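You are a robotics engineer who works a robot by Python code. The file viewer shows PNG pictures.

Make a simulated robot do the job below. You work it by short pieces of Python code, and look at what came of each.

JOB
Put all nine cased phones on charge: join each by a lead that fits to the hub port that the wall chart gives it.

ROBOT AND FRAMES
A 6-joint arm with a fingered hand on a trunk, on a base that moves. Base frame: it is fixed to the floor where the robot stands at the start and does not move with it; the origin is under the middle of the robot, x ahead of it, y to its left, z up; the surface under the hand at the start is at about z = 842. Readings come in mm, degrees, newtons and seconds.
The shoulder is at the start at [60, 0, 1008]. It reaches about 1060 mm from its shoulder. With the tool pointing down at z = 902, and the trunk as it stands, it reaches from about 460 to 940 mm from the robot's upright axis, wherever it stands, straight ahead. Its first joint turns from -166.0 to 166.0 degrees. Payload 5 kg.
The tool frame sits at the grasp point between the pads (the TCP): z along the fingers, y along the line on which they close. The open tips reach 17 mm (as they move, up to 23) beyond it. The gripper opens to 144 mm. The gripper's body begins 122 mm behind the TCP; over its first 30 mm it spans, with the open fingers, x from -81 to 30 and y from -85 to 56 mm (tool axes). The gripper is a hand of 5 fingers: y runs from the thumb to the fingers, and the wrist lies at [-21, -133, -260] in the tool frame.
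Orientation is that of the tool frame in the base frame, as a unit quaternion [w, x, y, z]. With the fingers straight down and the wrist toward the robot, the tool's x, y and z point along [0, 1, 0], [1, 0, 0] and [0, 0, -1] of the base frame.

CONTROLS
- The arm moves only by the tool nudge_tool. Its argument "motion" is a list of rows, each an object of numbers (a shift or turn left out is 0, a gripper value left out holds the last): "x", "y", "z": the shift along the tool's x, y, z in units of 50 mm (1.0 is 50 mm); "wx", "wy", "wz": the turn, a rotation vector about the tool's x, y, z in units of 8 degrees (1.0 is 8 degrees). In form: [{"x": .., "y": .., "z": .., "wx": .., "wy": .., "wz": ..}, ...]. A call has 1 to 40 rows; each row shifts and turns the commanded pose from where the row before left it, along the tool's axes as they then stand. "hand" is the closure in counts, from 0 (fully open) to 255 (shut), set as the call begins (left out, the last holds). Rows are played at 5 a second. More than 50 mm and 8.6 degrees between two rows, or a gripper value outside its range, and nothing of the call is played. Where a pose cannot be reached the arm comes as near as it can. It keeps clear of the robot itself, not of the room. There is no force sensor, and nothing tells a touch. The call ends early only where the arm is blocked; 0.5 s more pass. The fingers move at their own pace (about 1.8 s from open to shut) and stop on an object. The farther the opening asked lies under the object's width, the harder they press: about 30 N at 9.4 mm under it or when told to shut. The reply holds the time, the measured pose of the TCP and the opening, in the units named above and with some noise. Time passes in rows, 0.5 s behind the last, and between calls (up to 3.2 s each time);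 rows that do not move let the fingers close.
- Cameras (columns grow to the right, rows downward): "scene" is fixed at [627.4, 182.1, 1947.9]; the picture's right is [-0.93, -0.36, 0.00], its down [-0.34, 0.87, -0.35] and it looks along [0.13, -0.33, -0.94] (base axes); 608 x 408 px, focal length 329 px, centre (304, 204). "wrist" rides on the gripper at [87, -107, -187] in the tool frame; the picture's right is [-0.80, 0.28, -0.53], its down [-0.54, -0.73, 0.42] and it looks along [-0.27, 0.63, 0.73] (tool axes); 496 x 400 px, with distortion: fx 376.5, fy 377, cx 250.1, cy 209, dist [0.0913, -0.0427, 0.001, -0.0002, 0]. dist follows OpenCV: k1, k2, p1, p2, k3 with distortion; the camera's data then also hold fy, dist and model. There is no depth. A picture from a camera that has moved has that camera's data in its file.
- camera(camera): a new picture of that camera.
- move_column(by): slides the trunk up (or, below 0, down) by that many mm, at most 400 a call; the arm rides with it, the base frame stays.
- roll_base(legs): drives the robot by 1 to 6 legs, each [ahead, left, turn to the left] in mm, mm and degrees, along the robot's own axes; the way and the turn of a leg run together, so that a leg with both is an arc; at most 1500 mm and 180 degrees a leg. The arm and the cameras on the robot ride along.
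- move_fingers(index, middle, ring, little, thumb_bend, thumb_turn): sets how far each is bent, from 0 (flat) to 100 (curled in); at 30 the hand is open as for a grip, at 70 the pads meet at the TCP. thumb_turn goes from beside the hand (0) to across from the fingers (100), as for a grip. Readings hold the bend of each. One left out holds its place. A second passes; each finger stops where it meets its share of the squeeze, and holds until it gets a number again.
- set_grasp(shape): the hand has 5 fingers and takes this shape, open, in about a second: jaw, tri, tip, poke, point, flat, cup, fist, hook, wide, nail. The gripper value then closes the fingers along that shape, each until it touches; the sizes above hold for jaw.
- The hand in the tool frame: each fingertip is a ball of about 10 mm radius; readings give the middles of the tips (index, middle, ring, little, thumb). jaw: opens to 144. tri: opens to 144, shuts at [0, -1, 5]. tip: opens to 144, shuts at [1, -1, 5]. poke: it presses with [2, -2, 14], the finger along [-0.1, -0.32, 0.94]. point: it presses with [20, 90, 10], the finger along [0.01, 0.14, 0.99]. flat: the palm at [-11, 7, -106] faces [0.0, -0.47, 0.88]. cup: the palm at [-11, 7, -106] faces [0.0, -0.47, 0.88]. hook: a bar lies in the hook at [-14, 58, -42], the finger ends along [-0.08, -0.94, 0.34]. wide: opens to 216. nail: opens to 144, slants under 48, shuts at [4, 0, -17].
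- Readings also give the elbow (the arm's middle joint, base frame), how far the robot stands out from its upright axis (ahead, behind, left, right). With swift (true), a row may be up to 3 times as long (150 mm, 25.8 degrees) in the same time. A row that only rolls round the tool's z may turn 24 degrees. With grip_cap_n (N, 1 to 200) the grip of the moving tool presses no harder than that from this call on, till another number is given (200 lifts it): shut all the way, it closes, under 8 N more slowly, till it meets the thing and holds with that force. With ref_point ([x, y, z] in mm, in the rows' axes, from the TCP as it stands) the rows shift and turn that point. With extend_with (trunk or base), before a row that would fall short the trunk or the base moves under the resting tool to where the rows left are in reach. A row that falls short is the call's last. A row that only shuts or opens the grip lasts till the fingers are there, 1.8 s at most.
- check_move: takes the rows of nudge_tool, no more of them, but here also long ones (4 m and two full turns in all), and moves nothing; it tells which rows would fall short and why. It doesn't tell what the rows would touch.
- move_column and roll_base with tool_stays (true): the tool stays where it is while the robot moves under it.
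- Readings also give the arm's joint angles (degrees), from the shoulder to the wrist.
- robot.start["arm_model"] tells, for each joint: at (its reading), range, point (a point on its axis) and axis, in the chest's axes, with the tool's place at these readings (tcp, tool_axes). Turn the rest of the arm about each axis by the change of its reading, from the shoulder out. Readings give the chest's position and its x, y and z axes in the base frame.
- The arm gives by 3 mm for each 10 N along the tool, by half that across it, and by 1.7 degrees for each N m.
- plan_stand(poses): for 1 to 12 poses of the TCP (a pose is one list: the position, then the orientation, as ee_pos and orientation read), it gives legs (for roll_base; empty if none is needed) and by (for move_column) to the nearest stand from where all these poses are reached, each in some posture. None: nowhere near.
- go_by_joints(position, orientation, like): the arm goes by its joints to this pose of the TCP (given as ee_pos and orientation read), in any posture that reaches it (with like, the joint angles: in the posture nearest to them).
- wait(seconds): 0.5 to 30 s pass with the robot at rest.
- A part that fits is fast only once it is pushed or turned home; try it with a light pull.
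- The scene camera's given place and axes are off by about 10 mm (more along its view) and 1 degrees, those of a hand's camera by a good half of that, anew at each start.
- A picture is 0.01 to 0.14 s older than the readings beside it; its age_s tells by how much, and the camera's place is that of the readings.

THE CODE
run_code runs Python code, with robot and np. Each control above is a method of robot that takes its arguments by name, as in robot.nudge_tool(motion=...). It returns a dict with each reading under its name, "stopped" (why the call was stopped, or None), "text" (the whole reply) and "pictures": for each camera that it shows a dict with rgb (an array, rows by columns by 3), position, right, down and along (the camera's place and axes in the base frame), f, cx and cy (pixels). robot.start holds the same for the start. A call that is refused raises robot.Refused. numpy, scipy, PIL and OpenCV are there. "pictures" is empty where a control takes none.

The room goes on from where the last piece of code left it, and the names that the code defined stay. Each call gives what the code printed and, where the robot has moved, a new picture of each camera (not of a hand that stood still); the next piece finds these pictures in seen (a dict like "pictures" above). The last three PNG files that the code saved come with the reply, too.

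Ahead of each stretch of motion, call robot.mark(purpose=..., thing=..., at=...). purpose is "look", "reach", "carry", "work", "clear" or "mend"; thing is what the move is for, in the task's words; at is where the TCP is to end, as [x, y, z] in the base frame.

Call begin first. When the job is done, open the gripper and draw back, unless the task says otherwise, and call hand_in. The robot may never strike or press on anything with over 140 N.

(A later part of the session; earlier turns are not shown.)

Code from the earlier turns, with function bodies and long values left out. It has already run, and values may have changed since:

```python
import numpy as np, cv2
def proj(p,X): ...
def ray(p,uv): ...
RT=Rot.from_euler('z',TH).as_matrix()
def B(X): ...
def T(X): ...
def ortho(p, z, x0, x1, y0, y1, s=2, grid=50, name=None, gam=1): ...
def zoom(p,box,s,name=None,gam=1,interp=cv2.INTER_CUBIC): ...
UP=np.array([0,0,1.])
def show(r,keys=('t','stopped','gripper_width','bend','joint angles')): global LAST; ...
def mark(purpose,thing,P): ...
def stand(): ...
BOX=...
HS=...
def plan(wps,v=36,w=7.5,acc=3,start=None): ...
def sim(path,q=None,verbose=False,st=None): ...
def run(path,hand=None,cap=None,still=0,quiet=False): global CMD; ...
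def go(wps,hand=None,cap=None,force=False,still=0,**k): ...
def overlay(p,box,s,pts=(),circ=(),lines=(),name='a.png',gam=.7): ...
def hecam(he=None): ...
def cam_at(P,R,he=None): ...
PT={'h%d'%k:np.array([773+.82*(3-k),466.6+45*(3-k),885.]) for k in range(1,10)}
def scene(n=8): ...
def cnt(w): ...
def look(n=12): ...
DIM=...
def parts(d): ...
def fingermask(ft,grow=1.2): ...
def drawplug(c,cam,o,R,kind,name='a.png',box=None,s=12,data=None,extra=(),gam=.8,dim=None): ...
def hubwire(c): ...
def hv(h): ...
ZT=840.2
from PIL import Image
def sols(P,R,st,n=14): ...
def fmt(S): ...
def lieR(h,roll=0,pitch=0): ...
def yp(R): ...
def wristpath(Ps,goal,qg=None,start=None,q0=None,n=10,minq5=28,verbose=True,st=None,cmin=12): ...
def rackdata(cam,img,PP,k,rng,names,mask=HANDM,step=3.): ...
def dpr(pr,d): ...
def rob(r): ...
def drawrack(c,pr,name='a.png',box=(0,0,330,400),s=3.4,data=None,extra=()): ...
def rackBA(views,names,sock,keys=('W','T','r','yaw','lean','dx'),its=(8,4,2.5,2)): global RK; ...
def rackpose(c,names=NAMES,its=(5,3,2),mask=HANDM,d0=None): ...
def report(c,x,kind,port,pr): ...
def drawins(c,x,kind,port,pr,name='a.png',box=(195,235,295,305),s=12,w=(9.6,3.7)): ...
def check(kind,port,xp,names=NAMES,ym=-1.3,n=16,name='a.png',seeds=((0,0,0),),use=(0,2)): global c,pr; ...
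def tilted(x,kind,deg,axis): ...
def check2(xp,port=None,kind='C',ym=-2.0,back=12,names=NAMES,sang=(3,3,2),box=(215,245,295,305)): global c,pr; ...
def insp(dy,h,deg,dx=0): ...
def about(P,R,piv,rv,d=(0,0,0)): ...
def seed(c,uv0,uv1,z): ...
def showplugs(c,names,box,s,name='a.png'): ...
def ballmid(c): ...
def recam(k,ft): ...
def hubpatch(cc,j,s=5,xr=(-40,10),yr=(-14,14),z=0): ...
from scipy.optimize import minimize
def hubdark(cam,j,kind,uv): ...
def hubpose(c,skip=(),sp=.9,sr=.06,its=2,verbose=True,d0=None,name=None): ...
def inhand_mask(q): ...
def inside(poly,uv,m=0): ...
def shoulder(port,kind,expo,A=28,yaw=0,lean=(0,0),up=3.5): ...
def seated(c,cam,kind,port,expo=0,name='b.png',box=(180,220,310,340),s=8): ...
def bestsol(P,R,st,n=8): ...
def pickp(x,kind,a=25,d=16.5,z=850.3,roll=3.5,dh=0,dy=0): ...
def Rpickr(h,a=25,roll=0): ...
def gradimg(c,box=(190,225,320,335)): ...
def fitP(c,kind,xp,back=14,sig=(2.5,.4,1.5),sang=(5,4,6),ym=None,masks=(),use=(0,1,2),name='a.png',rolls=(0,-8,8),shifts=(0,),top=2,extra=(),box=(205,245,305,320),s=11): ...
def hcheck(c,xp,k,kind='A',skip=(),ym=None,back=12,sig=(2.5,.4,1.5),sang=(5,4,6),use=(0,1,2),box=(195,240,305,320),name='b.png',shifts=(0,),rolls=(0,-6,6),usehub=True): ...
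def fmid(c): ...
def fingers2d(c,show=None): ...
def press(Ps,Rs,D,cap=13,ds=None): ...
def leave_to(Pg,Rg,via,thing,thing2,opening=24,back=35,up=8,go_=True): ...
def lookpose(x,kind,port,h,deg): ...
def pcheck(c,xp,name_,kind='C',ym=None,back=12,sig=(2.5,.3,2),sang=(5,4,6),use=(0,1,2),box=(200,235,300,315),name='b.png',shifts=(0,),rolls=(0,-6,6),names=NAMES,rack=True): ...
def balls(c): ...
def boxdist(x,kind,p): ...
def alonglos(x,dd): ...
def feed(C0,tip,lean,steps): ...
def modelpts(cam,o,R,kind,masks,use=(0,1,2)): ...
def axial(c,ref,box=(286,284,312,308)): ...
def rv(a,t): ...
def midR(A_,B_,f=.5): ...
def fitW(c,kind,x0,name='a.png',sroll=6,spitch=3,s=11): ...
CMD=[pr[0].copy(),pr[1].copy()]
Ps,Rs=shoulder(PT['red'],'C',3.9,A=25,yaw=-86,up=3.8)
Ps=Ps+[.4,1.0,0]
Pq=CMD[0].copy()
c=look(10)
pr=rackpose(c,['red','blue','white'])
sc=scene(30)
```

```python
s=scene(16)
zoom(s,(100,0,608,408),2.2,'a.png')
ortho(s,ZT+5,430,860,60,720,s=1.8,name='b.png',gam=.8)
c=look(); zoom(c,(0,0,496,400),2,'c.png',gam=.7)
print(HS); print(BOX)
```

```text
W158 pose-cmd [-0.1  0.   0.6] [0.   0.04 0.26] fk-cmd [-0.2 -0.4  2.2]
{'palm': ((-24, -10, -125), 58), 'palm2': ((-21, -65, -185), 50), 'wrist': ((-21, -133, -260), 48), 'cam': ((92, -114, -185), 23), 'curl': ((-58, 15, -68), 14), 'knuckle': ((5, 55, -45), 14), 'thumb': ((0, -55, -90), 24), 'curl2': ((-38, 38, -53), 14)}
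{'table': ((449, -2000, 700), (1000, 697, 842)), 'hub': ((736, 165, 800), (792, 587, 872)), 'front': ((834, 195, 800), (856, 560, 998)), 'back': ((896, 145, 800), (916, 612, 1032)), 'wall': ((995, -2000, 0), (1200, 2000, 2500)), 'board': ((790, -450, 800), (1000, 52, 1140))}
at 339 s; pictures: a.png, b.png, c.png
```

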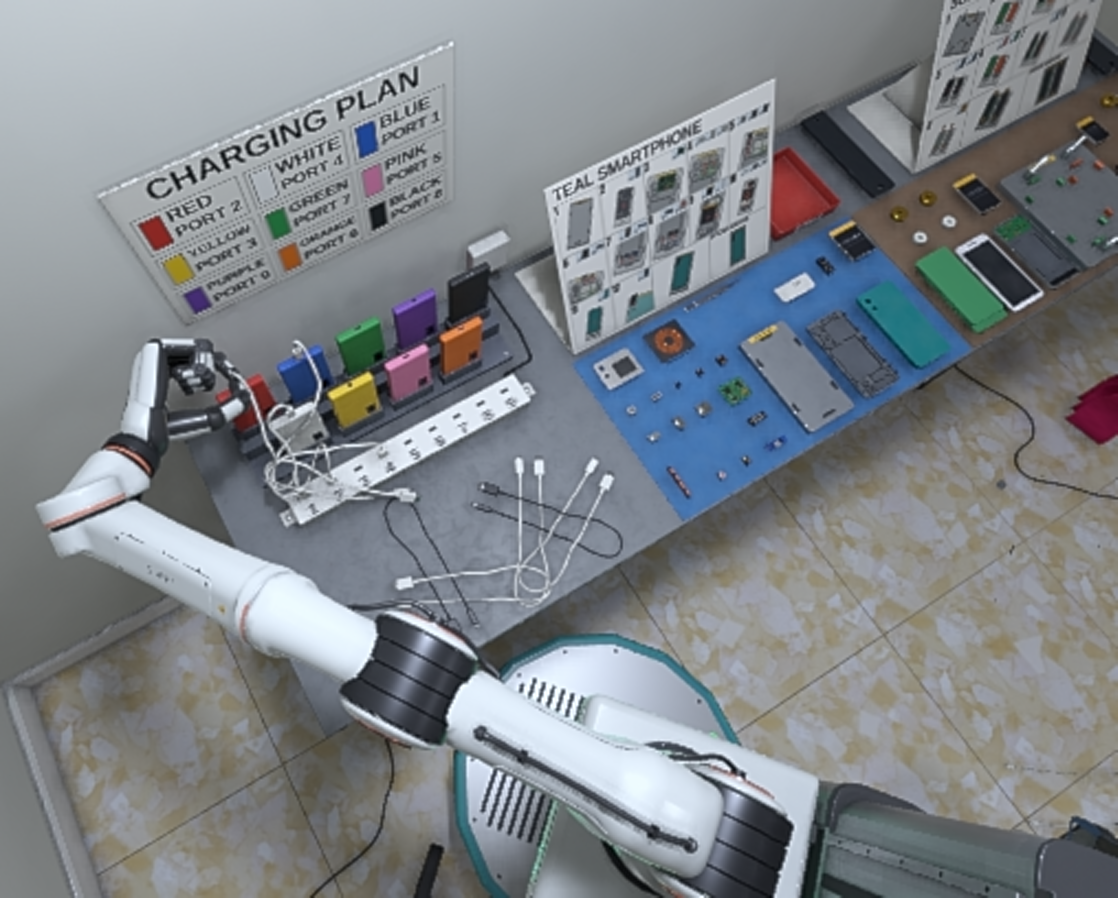

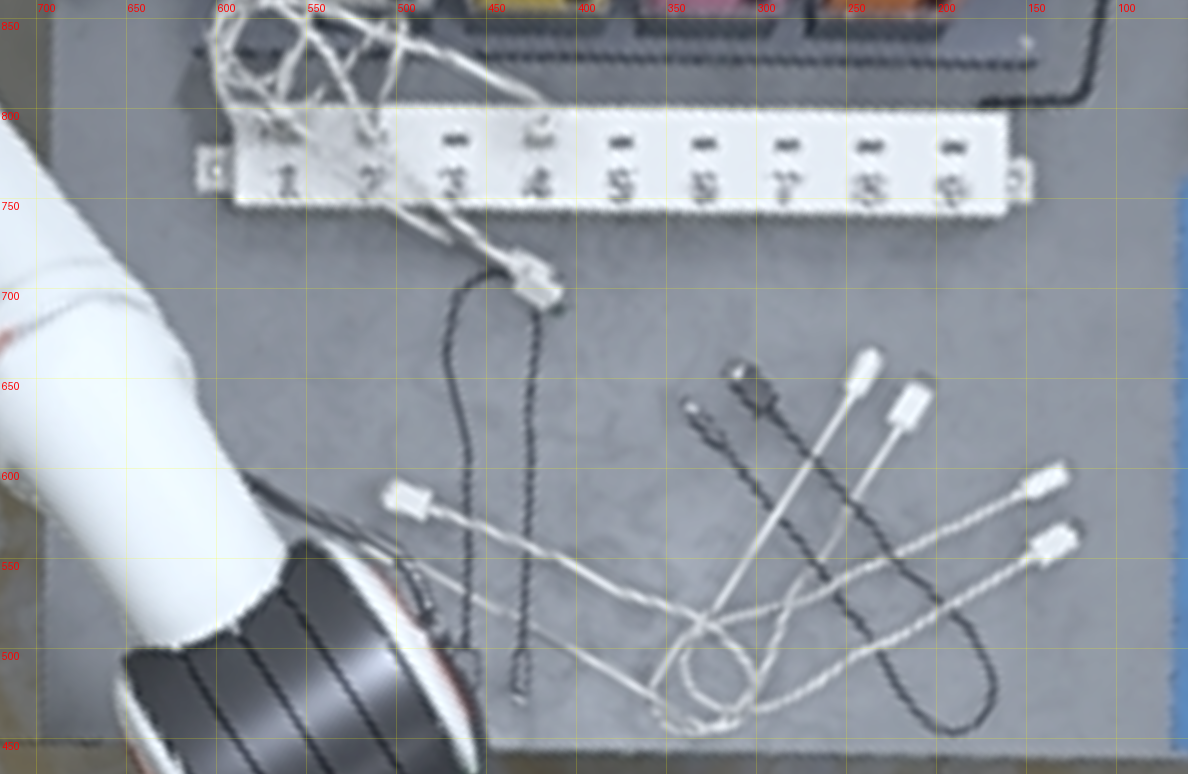

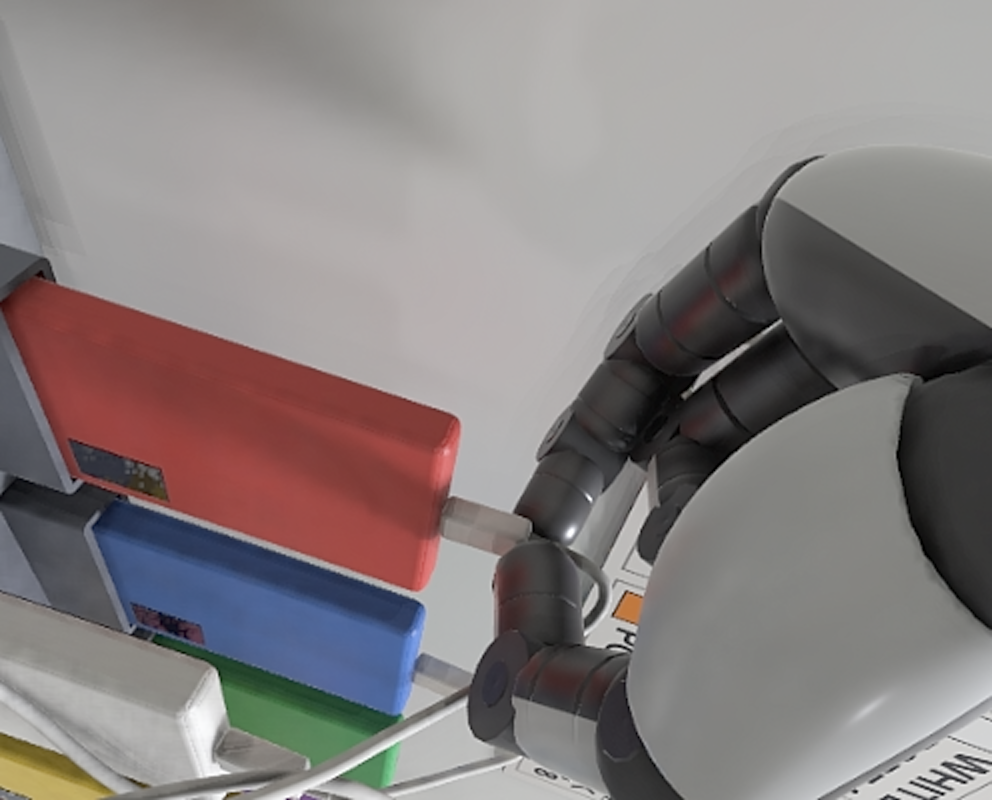

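```python
st=stand(); print(st, LAST['joint angles'])
for h in (-120,-140,-160,180,90,60):
    for a in (0,10,25):
        x=[688,415,-120]; P,R=pickp(x,'A',a=a,d=17,z=850.2,roll=0,dh=h+120)
        print(h,a,fmt(sols(P,R,st)))
```

```text
(np.float64(103.57304664314674), np.float64(327.72699615542285), np.float64(38.723981029442754), np.float64(1148.3)) [5.6, 62.6, 0.0, 45.7, 132.5, -89.2, -123.6]
-120 0 [37, 58, 68, -129, -105, 58] m35 c11wr
-120 10 [34, 63, 60, -129, -114, 72] m35 c-6wr
-120 25 
-140 0 [41, 54, 75, -125, -94, 64] m39 c15curl
-140 10 [38, 60, 65, -11, 105, -167] m5 c-2wr | [38, 60, 65, -125, -105, 79] m39 c-2wr
-140 25 [35, 72, 46, -29, 128, -167] m5 c-38wr
-160 0 [44, 49, 84, 13, 81, -158] m14 c6curl | [44, 49, 84, -121, -81, 68] m43 c6curl
-160 10 [42, 56, 74, 3, 93, -152] m20 c-4curl | [42, 56, 74, -122, -93, 84] m42 c-4curl
-160 25 [40, 68, 55, -12, 115, -148] m24 c-34wr
180 0 [46, 44, 94, 28, 66, -146] m26 c0curl | [46, 44, 94, -116, -66, 70] m48 c0curl
180 10 [45, 50, 84, 17, 78, -138] m34 c-7curl | [45, 50, 84, -118, -78, 86] m46 c-7curl
180 25 [45, 61, 67, 5, 99, -132] m40 c-14curl
90 0 [33, 28, 126, 20, -13, -9] m21 c-8knuc
90 10 [39, 29, 126, 142, 17, -145] m21 c-8knuc | [39, 29, 126, -30, -17, 43] m21 c-8knuc
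90 25 [47, 33, 125, 110, 33, -122] m22 c-13curl | [47, 33, 125, -53, -33, 75] m22 c-13curl
60 0 [24, 29, 123, 96, -29, -43] m24 c-8knuc | [24, 29, 123, -98, 29, 122] m24 c-8knuc
60 10 [28, 28, 128, 64, -23, -13] m19 c-8knuc | [28, 28, 128, -127, 23, 156] m16 c-8knuc
60 25 [35, 29, 133, 14, -30, 42] m14 c-10knuc
at 339 s; pictures: none, as the robot has not moved
```

```python
for n in ('h3','h5','h6','h7','h8','h9','pink','yellow','green','orange','purple','black'):
    P,R=shoulder(PT[n],'A',5.8,A=25,yaw=0); print(n,fmt(sols(P,R,st)))
for nm,x in (('L5A',[470,463,180]),('L5R',[470,433,180]),('L6A',[586,506,70]),('L6C',[562,518,62]),('L7A',[645,210,-28]),('L7C',[662,236,-28]),('L8A',[562,125,-66]),('L8C',[599,130,-66]),('L9A',[652,308,38]),('L9R',[632,334,38]),('m180',[600,400,180]),('m-150',[600,400,-150]),('m150',[600,400,150])):
    P,R=pickp(x,'A',a=25,d=17,z=850.2,roll=0); print(nm,fmt(sols(P,R,st)))
print(robot.start['arm_model'])
```

```text
h3 [42, 37, 124, -30, -67, -41] m23 c28knuc | [42, 37, 124, 113, 67, 102] m23 c28knuc
h5 [54, 38, 122, -43, -70, -36] m25 c28knuc | [54, 38, 122, 98, 70, 105] m25 c28knuc
h6 [60, 39, 120, -49, -72, -34] m27 c28knuc | [60, 39, 120, 91, 72, 107] m27 c28knuc
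h7 [65, 41, 116, -55, -74, -30] m31 c28knuc | [65, 41, 116, 84, 74, 109] m31 c28knuc
h8 [70, 42, 112, -60, -75, -27] m35 c28knuc | [70, 42, 112, 78, 75, 111] m35 c28knuc
h9 [75, 45, 108, -64, -77, -23] m39 c28knuc | [75, 45, 108, 72, 77, 113] m39 c28knuc
pink [57, 30, 108, -61, -63, -14] m39 c26knuc | [57, 30, 108, 84, 63, 132] m39 c26knuc
yellow [47, 28, 113, -53, -56, -21] m34 c25knuc | [47, 28, 113, 97, 56, 129] m34 c25knuc
green [51, 32, 99, -65, -56, -8] m48 c28knuc | [51, 32, 99, 86, 56, 143] m29 c28knuc
orange [67, 35, 101, -69, -71, -7] m46 c26knuc | [67, 35, 101, 72, 71, 134] m38 c26knuc
purple [60, 36, 93, -70, -64, -1] m54 c29knuc | [60, 36, 93, 75, 64, 144] m28 c29knuc
black [68, 41, 84, -75, -72, 6] m63 c22wr | [68, 41, 84, 65, 72, 146] m26 c22wr
L5A [43, 37, 116, 20, 73, -137] m31 c9curl | [43, 37, 116, -119, -73, 83] m31 c9curl
L5R [47, 37, 116, 17, 74, -139] m31 c9curl | [47, 37, 116, -121, -74, 83] m31 c9curl
L6A 
L6C 
L7A [35, 34, 122, -80, 58, 170] m2 c9curl | [35, 34, 122, 130, -58, 21] m25 c9curl
L7C [32, 36, 118, -77, 60, 168] m4 c9curl | [32, 36, 118, 135, -60, 20] m29 c9curl
L8A [45, 38, 113, -63, 73, 170] m2 c9curl | [45, 38, 113, 158, -73, 30] m6 c9curl
L8C [44, 42, 106, -62, 77, 166] m6 c9curl | [44, 42, 106, 161, -77, 29] m3 c9curl
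L9A [46, 25, 143, 30, -37, 41] m4 c9curl
L9R [42, 24, 146, 35, -40, 42] m1 c9curl
m180 [48, 51, 88, 7, 90, -136] m36 c9curl
m-150 [40, 56, 77, -13, 104, -154] m18 c9curl
m150 [55, 43, 103, 30, 71, -124] m44 c9curl | [55, 43, 104, -111, -71, 95] m43 c9curl
{'at': [62.27, -7.42, 0.0, 99.59, 9.29, 85.4, -93.25], 'range': [[-164.0, 164.0], [-84.0, 118.0], [0.0, 0.0], [2.0, 147.0], [-164.0, 164.0], [-164.0, 164.0], [-172.0, 172.0]], 'point': [[59.9, 0.3, -171.4], [59.8, 0.4, 0.3], [53.4, 12.5, 105.5], [56.6, 6.6, 356.1], [118.3, -110.8, 390.3], [248.1, -357.6, 379.8], [290.2, -357.6, 323.9]], 'axis': [[0.0002, -0.0004, -1.0], [0.8851, 0.4653, 0.0], [0.0, 0.0, 0.0], [0.8851, 0.4653, 0.0], [0.465, -0.8845, -0.0375], [0.9914, -0.0494, 0.1209], [0.6019, -0.0005, -0.7986]], 'slides': [False, False, False, False, False, False, False], 'tcp': [381.4, -336.5, 119.6], 'tool_axes': [[0.0004, 1.0, -0.0003], [1.0, -0.0004, 0.0], [0.0, -0.0003, -1.0]]}
at 339 s; pictures: none, as the robot has not moved
```

```python
Pg,Rg=pickp([688,415,-120],'A',a=0,d=17,z=850.2+62,roll=0,dh=-20); Pg=Pg+[-15,0,0]
print(Pg,fmt(sols(Pg,Rg,st)))
path=leave_to(Pg,Rg,[(850,660,1130),(720,620,1110),(640,500,1020)],'','',go_=False)
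CAB={'cab':((800,500,850),(915,600,1040)),'cab2':((860,440,1000),(915,580,1090)),'cab3':((760,410,870),(850,590,950))}
def cabclear(P,R,CAB=CAB):
    out=[]
    for k,(c_,r) in list(HS.items())+[('tips',((3,0,-17),22))]:
        p=P+R@np.array(c_,float)
        for o,(lo,hi) in CAB.items(): out.append((round(float(np.linalg.norm(np.maximum(np.maximum(np.array(lo)-p,p-np.array(hi)),0))-r)),k,o))
    return min(out)
for i,(p,r) in enumerate(path):
    cm=cam_at(p,r); uv=proj(cm,B(np.array([[830,590,900],[700,420,845]]))); d=(B(np.array([830,590,900]))-cm['position'])@cm['along']
    print(i,p.round(0),yp(r),cabclear(p,r),uv.round(0).tolist(),round(d))
```

```text
[684.13 432.19 895.3 ] [41, 46, 80, -123, -98, 67] m41 c69palm
  wristpath turn 179 (direct 136) clear 61 (60, -25) [[-62, 11, 4], [-21, 11, 0], [0, 18, -6], [8, 35, -3], [24, 68, 6]]
  sim: rows 29 err 0.0 jump 17 margin 3 q5 36..98 clear 18 ('knuckle', 'wall') q [  41.   46.    0.   80. -123.  -98.   67.]
0 [ 910.  557. 1060.] [-87.  25.  -0.] (-22, 'tips', 'cab2') [[-176.0, 282.0], [-316.0, 640.0]] 150
1 [ 909.  576. 1074.] [-87.  25.  -0.] (-9, 'tips', 'cab2') [[-173.0, 293.0], [-302.0, 621.0]] 166
2 [ 906.  594. 1086.] [-81.  22.   2.] (9, 'tips', 'cab2') [[-198.0, 292.0], [-412.0, 678.0]] 166
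3 [ 902.  608. 1095.] [-75.  18.   3.] (23, 'tips', 'cab2') [[-231.0, 286.0], [-587.0, 769.0]] 159
4 [ 897.  619. 1102.] [-68.  15.   4.] (35, 'tips', 'cab2') [[-268.0, 275.0], [-868.0, 912.0]] 151
5 [ 891.  629. 1109.] [-61.  11.   4.] (45, 'tips', 'cab2') [[-307.0, 262.0], [-1374.0, 1166.0]] 142
6 [ 885.  641. 1117.] [-54.  10.   4.] (57, 'tips', 'cab2') [[-334.0, 255.0], [-2285.0, 1623.0]] 141
7 [ 876.  651. 1123.] [-46.   9.   4.] (68, 'tips', 'cab2') [[-359.0, 247.0], [-5067.0, 2998.0]] 139
8 [ 866.  656. 1127.] [-39.   8.   3.] (73, 'tips', 'cab2') [[-369.0, 232.0], [-10000.0, -10000.0]] 139
9 [ 854.  657. 1128.] [-32.   9.   2.] (74, 'tips', 'cab2') [[-336.0, 214.0], [-10000.0, -10000.0]] 147
10 [ 838.  658. 1129.] [-24.  10.   1.] (79, 'tips', 'cab2') [[-294.0, 207.0], [-10000.0, -10000.0]] 161
11 [ 814.  656. 1128.] [-17.  12.  -1.] (85, 'tips', 'cab') [[-229.0, 208.0], [-10000.0, -10000.0]] 185
12 [ 781.  646. 1123.] [-11.  14.  -3.] (82, 'tips', 'cab') [[-148.0, 217.0], [-4369.0, 1179.0]] 224
13 [ 748.  634. 1117.] [-5. 16. -5.] (89, 'tips', 'cab') [[-86.0, 235.0], [-1776.0, 565.0]] 262
14 [ 717.  618. 1109.] [ 0. 19. -6.] (102, 'tips', 'cab') [[-35.0, 254.0], [-1005.0, 421.0]] 299
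15 [ 692.  596. 1095.] [ 3. 22. -6.] (116, 'tips', 'cab') [[18.0, 269.0], [-610.0, 384.0]] 336
16 [ 673.  571. 1079.] [ 5. 26. -6.] (128, 'tips', 'cab') [[66.0, 283.0], [-383.0, 373.0]] 369
17 [ 655.  545. 1061.] [ 7. 30. -5.] (141, 'tips', 'cab') [[111.0, 296.0], [-227.0, 379.0]] 399
18 [ 645.  520. 1040.] [ 8. 35. -3.] (141, 'tips', 'cab3') [[155.0, 306.0], [-115.0, 385.0]] 422
19 [ 642.  501. 1020.] [11. 42. -0.] (132, 'tips', 'cab3') [[194.0, 321.0], [-41.0, 397.0]] 431
20 [ 641.  485. 1001.] [13. 48.  2.] (124, 'tips', 'cab3') [[231.0, 333.0], [19.0, 408.0]] 433
21 [643. 473. 983.] [16. 55.  3.] (115, 'tips', 'cab3') [[266.0, 346.0], [65.0, 409.0]] 426
22 [647. 463. 967.] [20. 61.  5.] (104, 'tips', 'cab3') [[301.0, 358.0], [102.0, 406.0]] 412
23 [653. 455. 952.] [23. 67.  6.] (95, 'tips', 'cab3') [[337.0, 368.0], [133.0, 403.0]] 394
24 [659. 448. 937.] [27. 73.  4.] (86, 'tips', 'cab3') [[375.0, 376.0], [160.0, 389.0]] 372
25 [666. 441. 922.] [31. 78.  2.] (67, 'curl', 'cab3') [[416.0, 384.0], [182.0, 373.0]] 346
26 [674. 436. 908.] [36. 84.  1.] (47, 'curl', 'cab3') [[460.0, 392.0], [201.0, 356.0]] 317
27 [681. 433. 900.] [39. 88.  0.] (35, 'curl', 'cab3') [[490.0, 397.0], [211.0, 344.0]] 297
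28 [684. 432. 895.] [40. 90. -0.] (29, 'curl', 'cab3') [[506.0, 399.0], [215.0, 338.0]] 286
at 339 s; pictures: none, as the robot has not moved
```

```python
Pw=CMD[0]-CMD[1][:,2]*35+UP*8
mark('clear','red phone plug',Pw); run([tuple(CMD)],hand=cnt(19))
W=wristpath([(850,660,1130),(720,620,1110),(640,500,1020)],(Pg,Rg),start=(Pw,CMD[1]))
full=plan([(Pw,CMD[1])]+W); k=int(np.argmin([np.linalg.norm(p-[645,520,1040]) for p,_ in full]))
p1=plan([full[i] for i in range(1,k+1,2)]+([] if (k%2) else [full[k]])); ok,q=sim(p1); assert ok
run(p1[:3]); mark('reach','lead 3 hub plug',Pg); run(p1[3:])
c=look(); zoom(c,(0,0,496,400),2.2,'a.png',gam=.8); REST=full[k+1:]
s=scene(12); zoom(s,(170,130,330,290),6,'b.png',gam=.8)
```

```text
TCP [ 910.3  546.9 1053.1] t=340.7 stopped=None gripper_width=20.1 bend=[72.0, 93.0, 95.0, 96.0, 50.0, 100.0] joint angles=[5.6, 62.4, 0.0, 46.0, 132.5, -89.1, -123.5]
   meas-cmd [ 0.  -0.1  0.2] [0.04 0.2  0.34]
  wristpath turn 179 (direct 136) clear 61 (60, -25) [[-62, 11, 4], [-21, 11, 0], [0, 18, -6], [8, 35, -3], [24, 68, 6]]
  sim: rows 20 err 0.0 jump 17 margin 3 q5 36..94 clear 18 ('knuckle', 'wall') q [ 38.  -3.   0. 143. -67. -49. -10.]
TCP [ 906.2  593.5 1085.3] t=341.8 stopped=None gripper_width=20.1 bend=[72.0, 93.0, 95.0, 96.0, 50.0, 100.0] joint angles=[1.8, 60.3, 0.0, 47.9, 127.6, -88.0, -124.7]
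   meas-cmd [ 0.4 -0.9 -0.9] [-0.21  0.01  0.14]
TCP [ 646.4  518.6 1039.6] t=346.2 stopped=None gripper_width=20.1 bend=[72.0, 93.0, 95.0, 96.0, 50.0, 100.0] joint angles=[38.2, -2.3, 0.0, 142.4, -66.8, -49.0, -9.8]
   meas-cmd [ 1.5 -1.1 -0.3] [ 0.03 -0.1   0.17]
W159 pose-cmd [ 1.2 -1.7  0. ] [ 0.03 -0.04  0.16] fk-cmd [ 2.4 -0.9 -1.1]
at 346 s; pictures: scene, wrist, a.png, b.png
```

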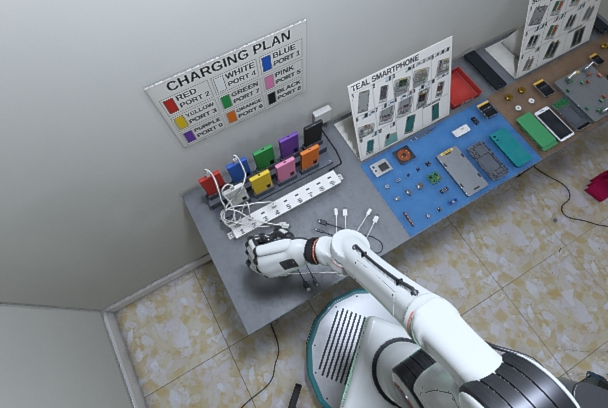

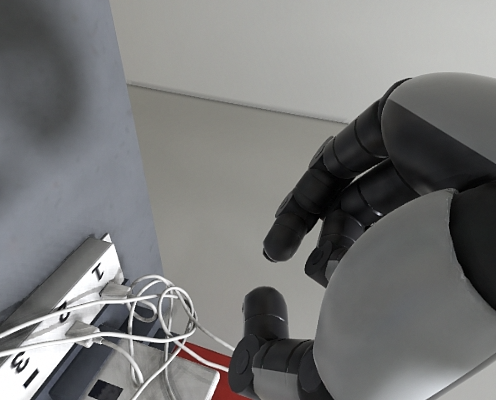

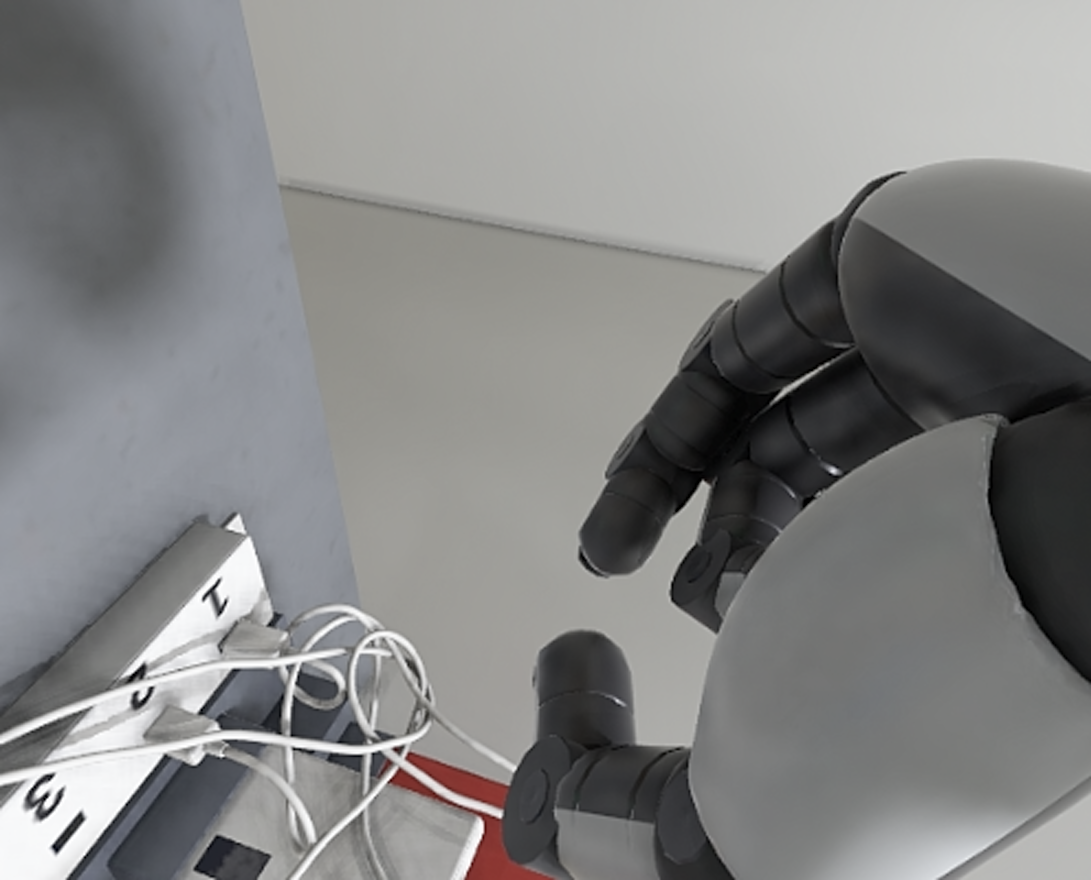

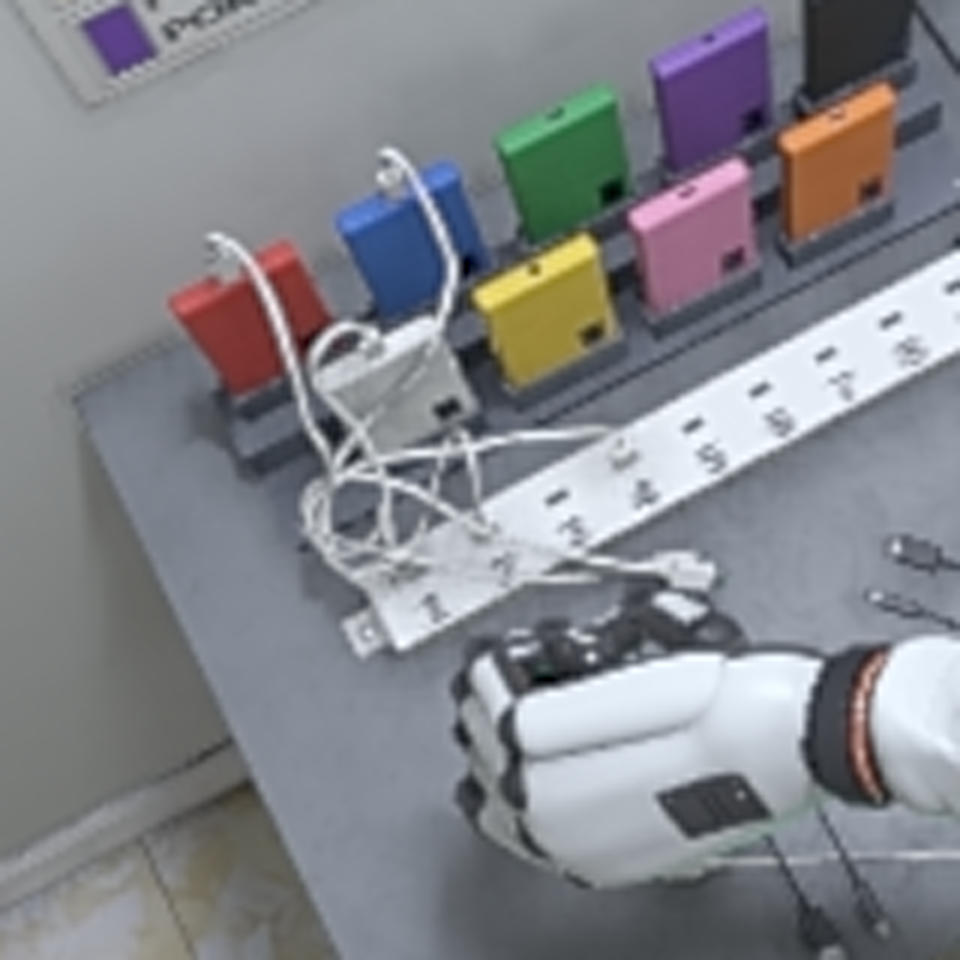

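```python
c=look(24); WB=c
im=zoom(c,(60,255,250,400),7,None,gam=.9,interp=cv2.INTER_LANCZOS4); im.rotate(90,expand=True).save('a.png')
```

```text
W160 pose-cmd [ 1.2 -1.7  0. ] [ 0.03 -0.04  0.16] fk-cmd [ 2.4 -0.9 -1.1]
at 346 s; pictures: a.png
```

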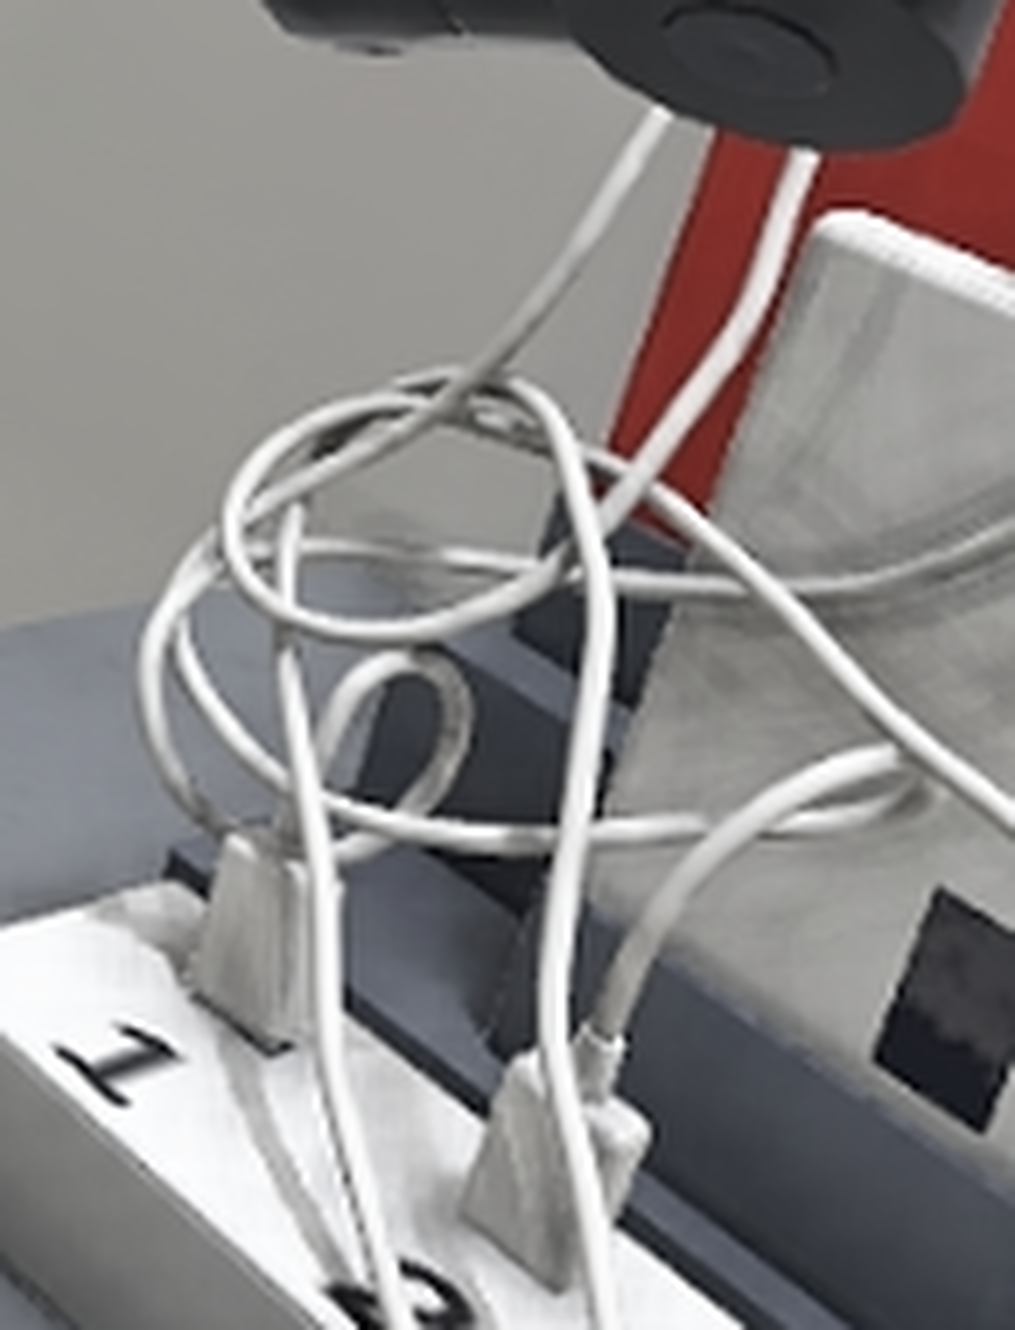

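```python
go(REST[0:-1:2]+[REST[-1]])
c=look(16); zoom(c,(0,0,496,400),2.2,'a.png',gam=.8); WB2=c
zoom(c,(150,270,290,400),8,'b.png',gam=.9)
```

```text
sim: rows 11 err 0.0 jump 10 margin 6 q5 51..98 clear 69 ('palm', 'front') q [  41.   46.    0.   79. -123.  -98.   68.]
TCP [685.1 430.7 895.6] t=348.9 stopped=None gripper_width=20.1 bend=[72.0, 93.0, 95.0, 96.0, 50.0, 100.0] joint angles=[40.7, 46.3, 0.0, 79.4, -122.9, -98.5, 67.8]
   meas-cmd [ 1.  -1.5  0.3] [ 0.09  0.07 -0.1 ]
W161 pose-cmd [ 0.8 -1.6  0.5] [ 0.12  0.08 -0.1 ] fk-cmd [ 1.7 -1.2  1.1]
at 349 s; pictures: scene, wrist, a.png, b.png
```

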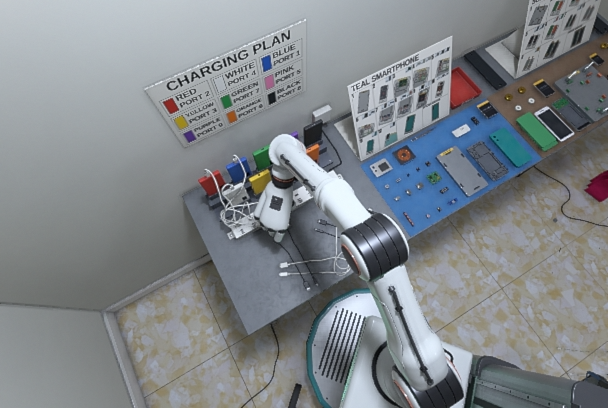

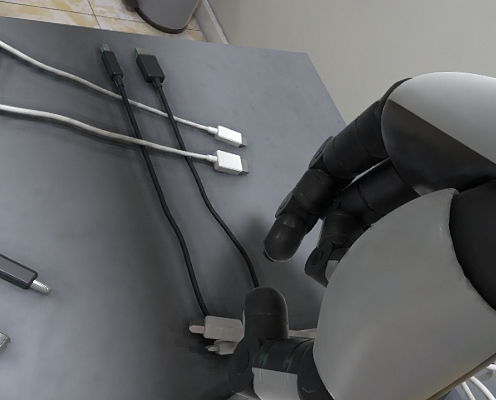

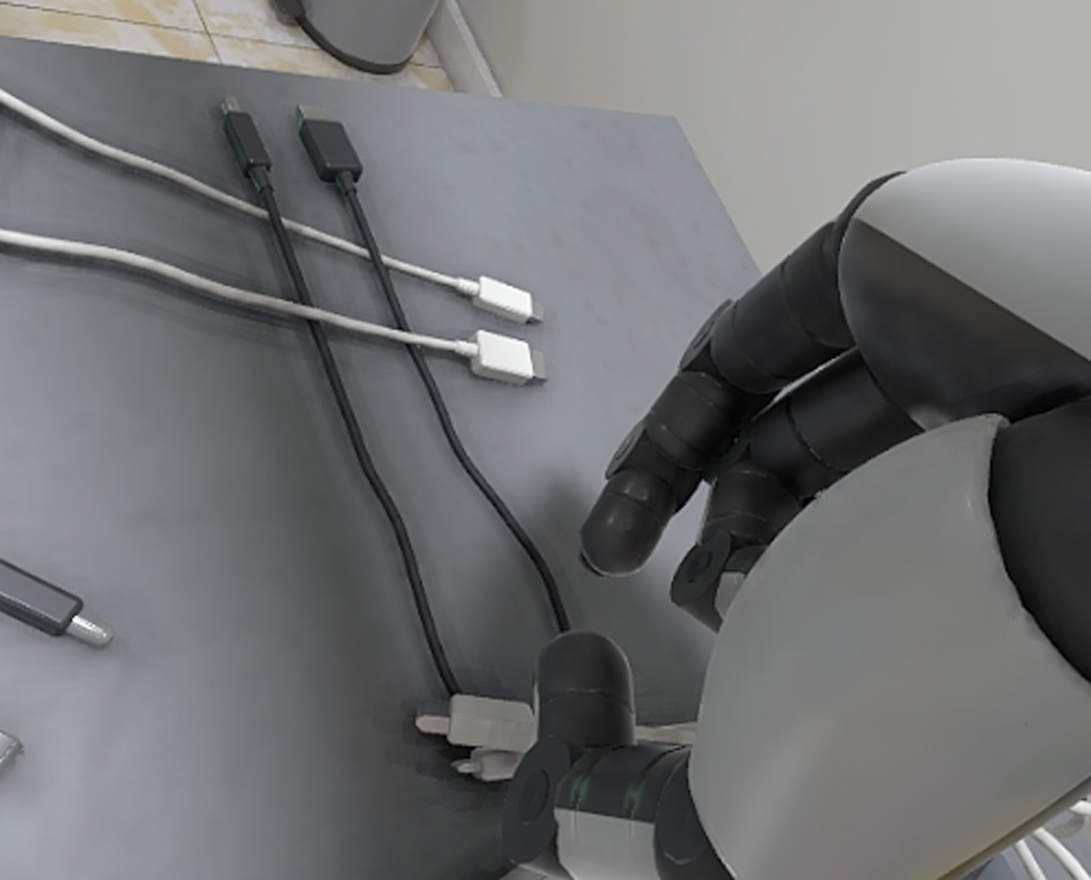

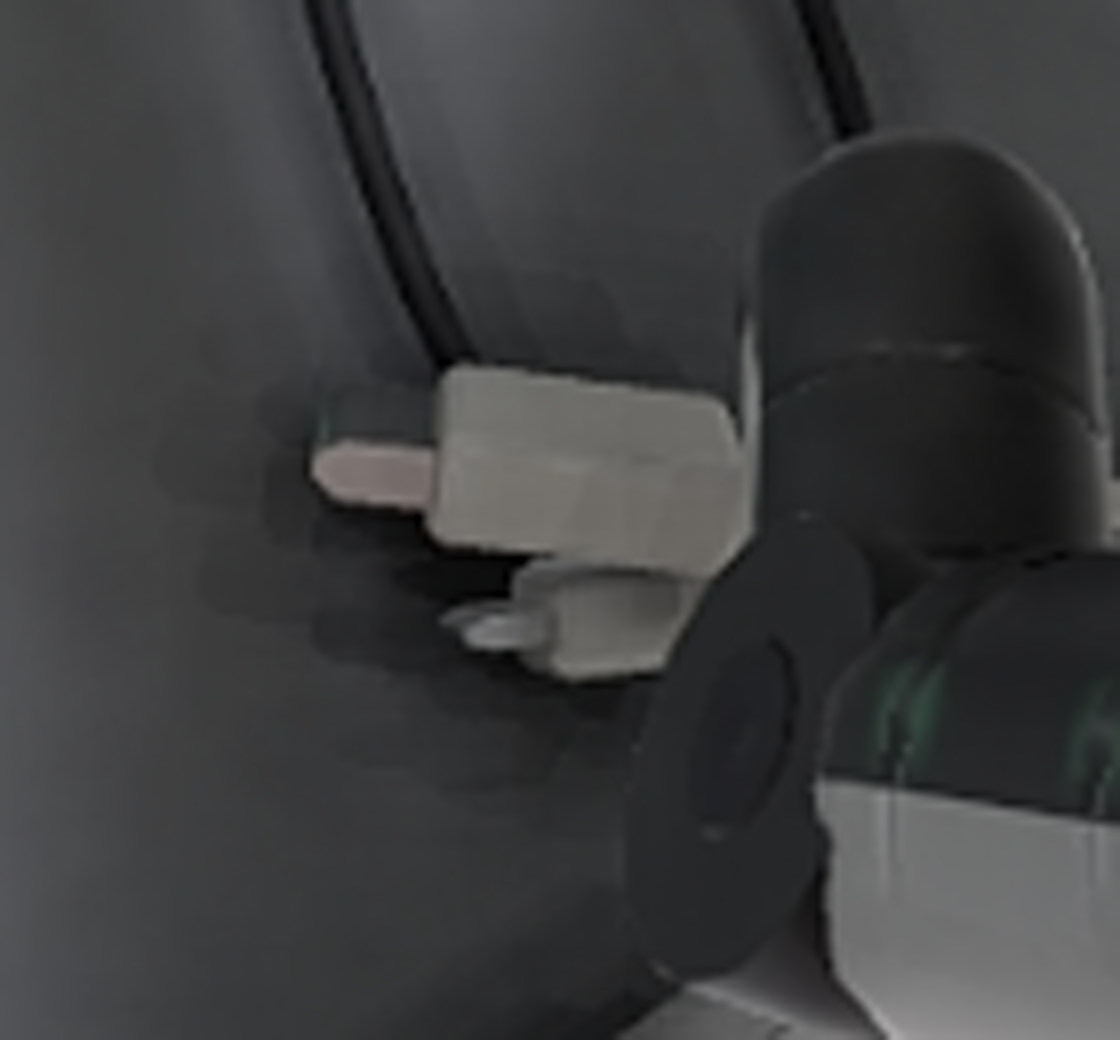

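```python
def fit6(c,kind,x0,S=(3,3,2,6,15,8),name='a.png',masks=(),s=12,use=(0,1,2),box=None):
    "x=[X,Y,Z,h,roll,pitch] of the front face, anywhere"
    x0=np.array(x0,float); S=np.array(S,float); pose_=lambda x:(x[:3],lieR(x[3],x[4],x[5]))
    m=proj(c,B(x0[:3]-hv(x0[3])*10)); bx=(max(0,int(m[0])-60),max(0,int(m[1])-60),min(496,int(m[0])+60),min(400,int(m[1])+60)); GI,_=gradimg(c,bx); mk=fingermask(c['ft'],1.5)+list(masks)
    def cost(z,M,lev):
        o,R=pose_(x0+z*S); uv=proj(c,B(M[0]@R.T+o)); G=GI[lev]; i=np.clip((uv-bx[:2])*4-.5,0,np.array(G.shape[1::-1])-1.01); i0=i.astype(int); f=i-i0; fx,fy=f[:,:1],f[:,1:]
        g=(G[i0[:,1],i0[:,0]]*(1-fx)+G[i0[:,1],i0[:,0]+1]*fx)*(1-fy)+(G[i0[:,1]+1,i0[:,0]]*(1-fx)+G[i0[:,1]+1,i0[:,0]+1]*fx)*fy
        gn=np.linalg.norm(g[:,:3]*M[1][:,:1]+g[:,3:]*M[1][:,1:],axis=1)/1.73; return -(M[2]*gn/(gn+(8,18)[lev])).sum()*.6+.5*(z**2).sum()
    z=np.zeros(6)
    for lev in(0,0,1):
        o,R=pose_(x0+z*S); M=modelpts(c,B(o),RT@R,kind,mk,use); st_=np.array([.6,.6,.6,2,3,1])/S*(1,.4)[lev]
        r_=minimize(cost,z,args=(M,lev),method='Nelder-Mead',options=dict(xatol=.01,fatol=.01,maxfev=500,initial_simplex=np.r_[[z],z+np.diag(st_)])); z=r_.x
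    x=x0+z*S; o,R=pose_(x); print('   6-fit',round(-r_.fun,1),x.round(1))
    if name: drawplug(c,c,B(o),RT@R,kind,name,s=s,gam=.7,**({'box':box} if box else {}))
    return x,(o,R),-r_.fun
thumbm=np.array([[244,290],[244,336],[232,352],[226,400],[300,400],[300,290]],np.float32)
for zz in (8,):
  for roll in (-35,-15,0,15,35):
    g=seed(c,(204.5,326),(243,329),zz); fit6(c,'A',[g[0],g[1],ZT+zz,g[2],roll,0],masks=[thumbm],name=None)
print(seed(c,(217,347),(240,345),4))
```

```text
6-fit 44.3 [ 691.2  415.4  848.3 -119.4  -37.5    0.9]
   6-fit 45.6 [ 693.3  414.3  847.3 -118.4  -12.4   -1.4]
   6-fit 45.0 [ 691.2  415.   848.6 -122.5  -15.7   -4.5]
   6-fit 38.5 [ 690.6  413.8  848.7 -124.7   32.6  -17.4]
   6-fit 50.5 [ 691.5  413.4  848.3 -124.8   51.7  -19.9]
[np.float64(706.5130038485714), np.float64(418.0439697683507), np.float64(-110.96210869133847)]
at 349 s; pictures: none, as the robot has not moved
```

```python
ims=[]
for x0 in ([691.2,415.4,848.3,-119.4,-37.5,0.9],[693.3,414.3,847.3,-118.4,-12.4,-1.4],[691.5,413.4,848.3,-124.8,51.7,-19.9]):
    drawplug(c,c,B(x0[:3]),RT@lieR(*x0[3:]),'A','t.png',s=8,gam=.7,box=(180,305,260,365)); ims.append(Image.open('t.png').copy())
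im=zoom(c,(180,305,260,365),8,None,gam=1); a=np.array(im).astype(float); im=Image.fromarray(np.clip((a-20)*2.0,0,255).astype(np.uint8)); ims.append(im)
M=Image.new('RGB',(1280,960))
for i,im in enumerate(ims): M.paste(im,(640*(i%2),480*(i//2)))
M.save('a.png')
overlay(s,(255,205,305,240),20,name='b.png',gam=1)
import os; os.remove('t.png')
```

```text
at 349 s; pictures: a.png, b.png
```

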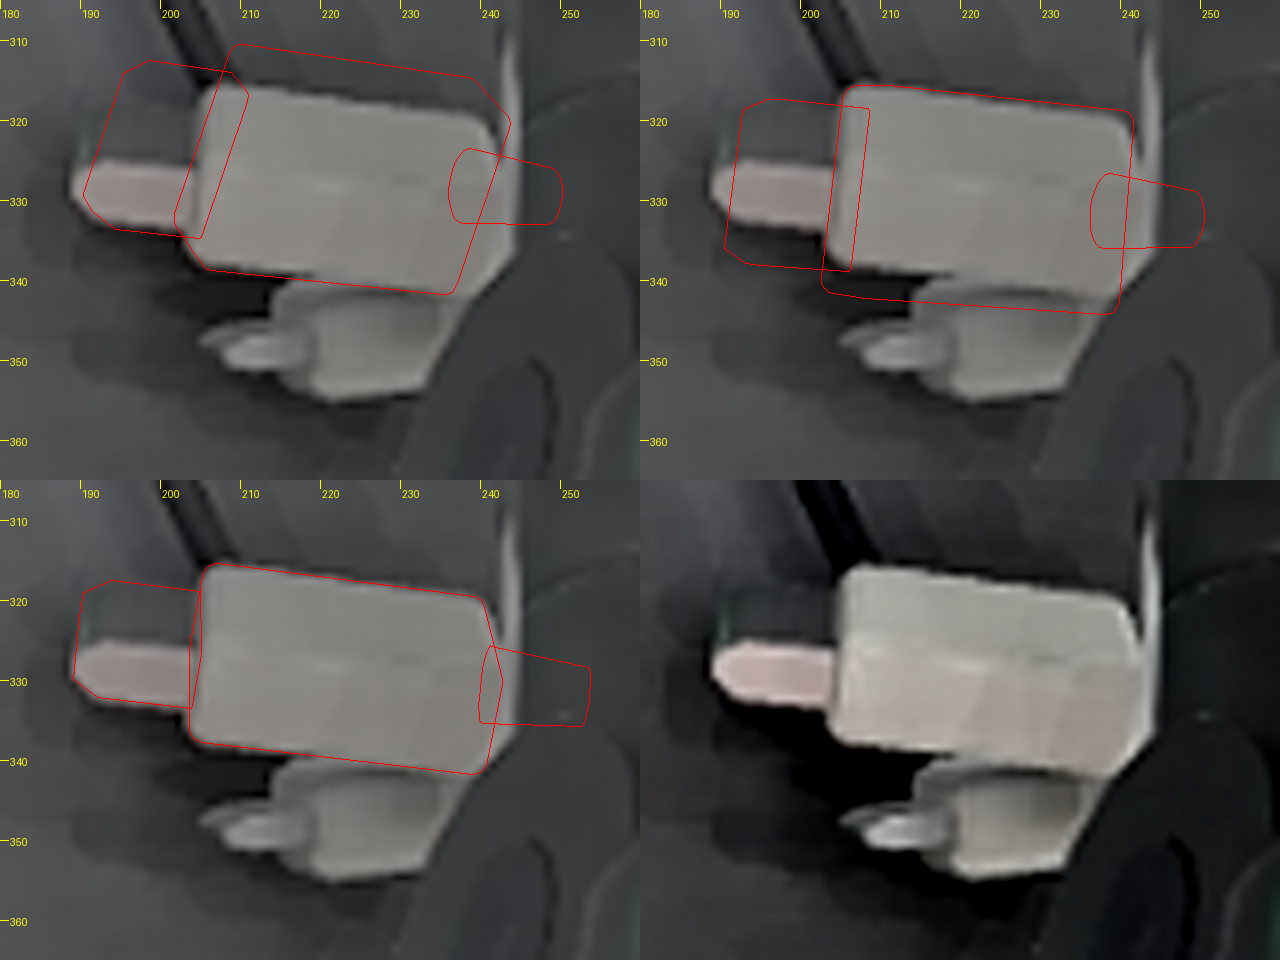

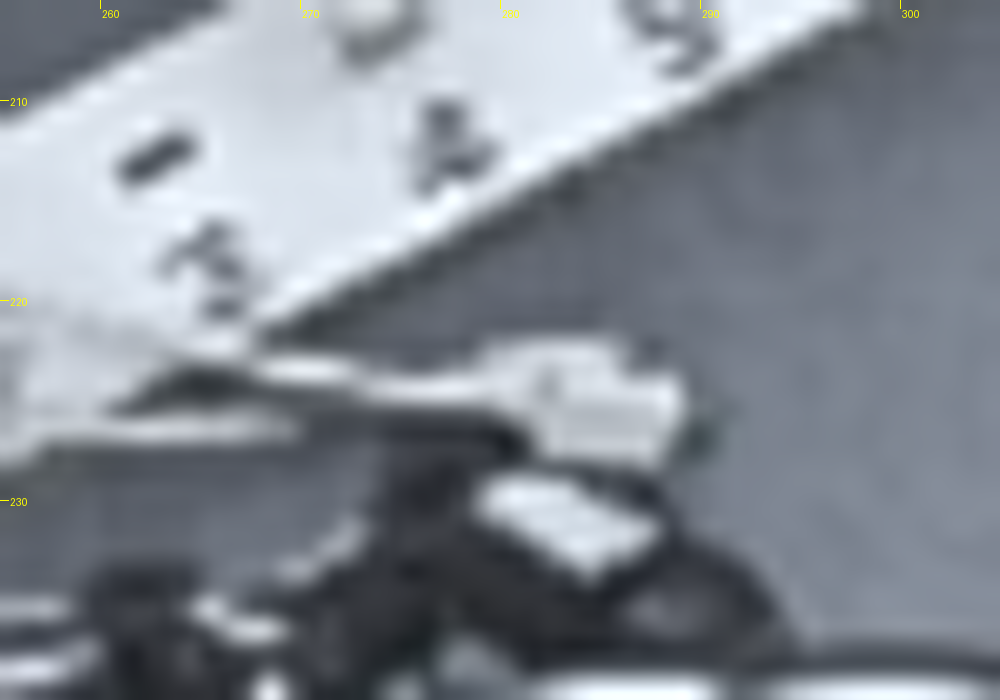

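```python
t=hecam()
def onx(uv,x):
    v=ray(t,np.array(uv,float)); return t['position']+v*(x-t['position'][0])/v[0]
print(c['ft'])
for x in (10,13): print('thumb IP disc',onx((242,362),x).round(1),'index DIP',onx((285,203),x+4).round(1),'index PIP',onx((321,152),x+6).round(1),'middle DIP',onx((316,259),x-25).round(1))
print('hub', [hubwire.__doc__])
xA=np.array([691.5,413.4,848.3,-124.8,51.7,-19.9]); RA=lieR(*xA[3:]); print(RA.round(2), (xA[:3]-RA[:,0]*23).round(1))
V=np.r_[tuple(parts(DIM['A'])[:2])]; print((V@RA.T+xA[:3])[:,2].min()-ZT)
```

```text
[[3.8, 20.5, -15.5], [-12.0, -5.8, -66.5], [-34.6, -9.9, -79.2], [-51.3, -12.4, -87.7], [2.8, -20.8, -17.8]]
thumb IP disc [ 10.  -51.5 -24.6] index DIP [ 14.   39.9 -25.8] index PIP [ 16.   61.1 -53.7] middle DIP [-15.   18.1 -25.8]
thumb IP disc [ 13.  -53.6 -30.5] index DIP [ 17.   33.8 -32. ] index PIP [ 19.   54.  -58.9] middle DIP [-12.   14.4 -30.2]
hub [None]
[[-0.54 -0.36  0.76]
 [-0.77  0.57 -0.27]
 [-0.34 -0.74 -0.58]] [703.8 431.2 856.1]
0.10394747020734485
at 349 s; pictures: none, as the robot has not moved
```

```python
s2=s
def r2o(xr,yr): return (60+(1330-yr)/7,255+xr/7)
L=[];pts=[]
for nm,p,col in (('L4tip',(235,520),'red'),('L3top',(480,378),'lime'),('L3right@L4',(600,530),'cyan'),('L3left@L4',(290,610),'yellow'),('L2tip',(180,620),'magenta')):
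    v=ray(WB,np.array(r2o(*p),float)); ds=np.arange(300,520,20); X=WB['position']+v[None]*ds[:,None]/np.linalg.norm(v); uv=proj(s2,X); L.append((uv.tolist(),col)); pts+=uv.tolist()
    print(nm,[T(x).round(0).astype(int).tolist() for x in X[::2]])
overlay(s2,(200,180,280,245),14,lines=L,name='a.png',gam=1.1,pts=pts[::1])
overlay(s2,(200,180,280,245),14,name='b.png',gam=1.3)
```

```text
L4tip [[707, 538, 967], [738, 558, 953], [770, 578, 938], [801, 598, 924], [832, 618, 909], [864, 638, 895]]
L3top [[723, 525, 989], [757, 544, 978], [790, 562, 966], [824, 580, 954], [857, 599, 943], [891, 617, 931]]
L3right@L4 [[727, 510, 979], [761, 526, 966], [796, 542, 953], [830, 559, 940], [864, 575, 927], [898, 591, 914]]
L3left@L4 [[709, 530, 961], [740, 549, 945], [772, 568, 930], [804, 587, 915], [836, 606, 899], [867, 624, 884]]
L2tip [[701, 538, 956], [732, 558, 940], [763, 578, 924], [794, 598, 908], [825, 618, 892], [855, 638, 876]]
at 349 s; pictures: a.png, b.png
```

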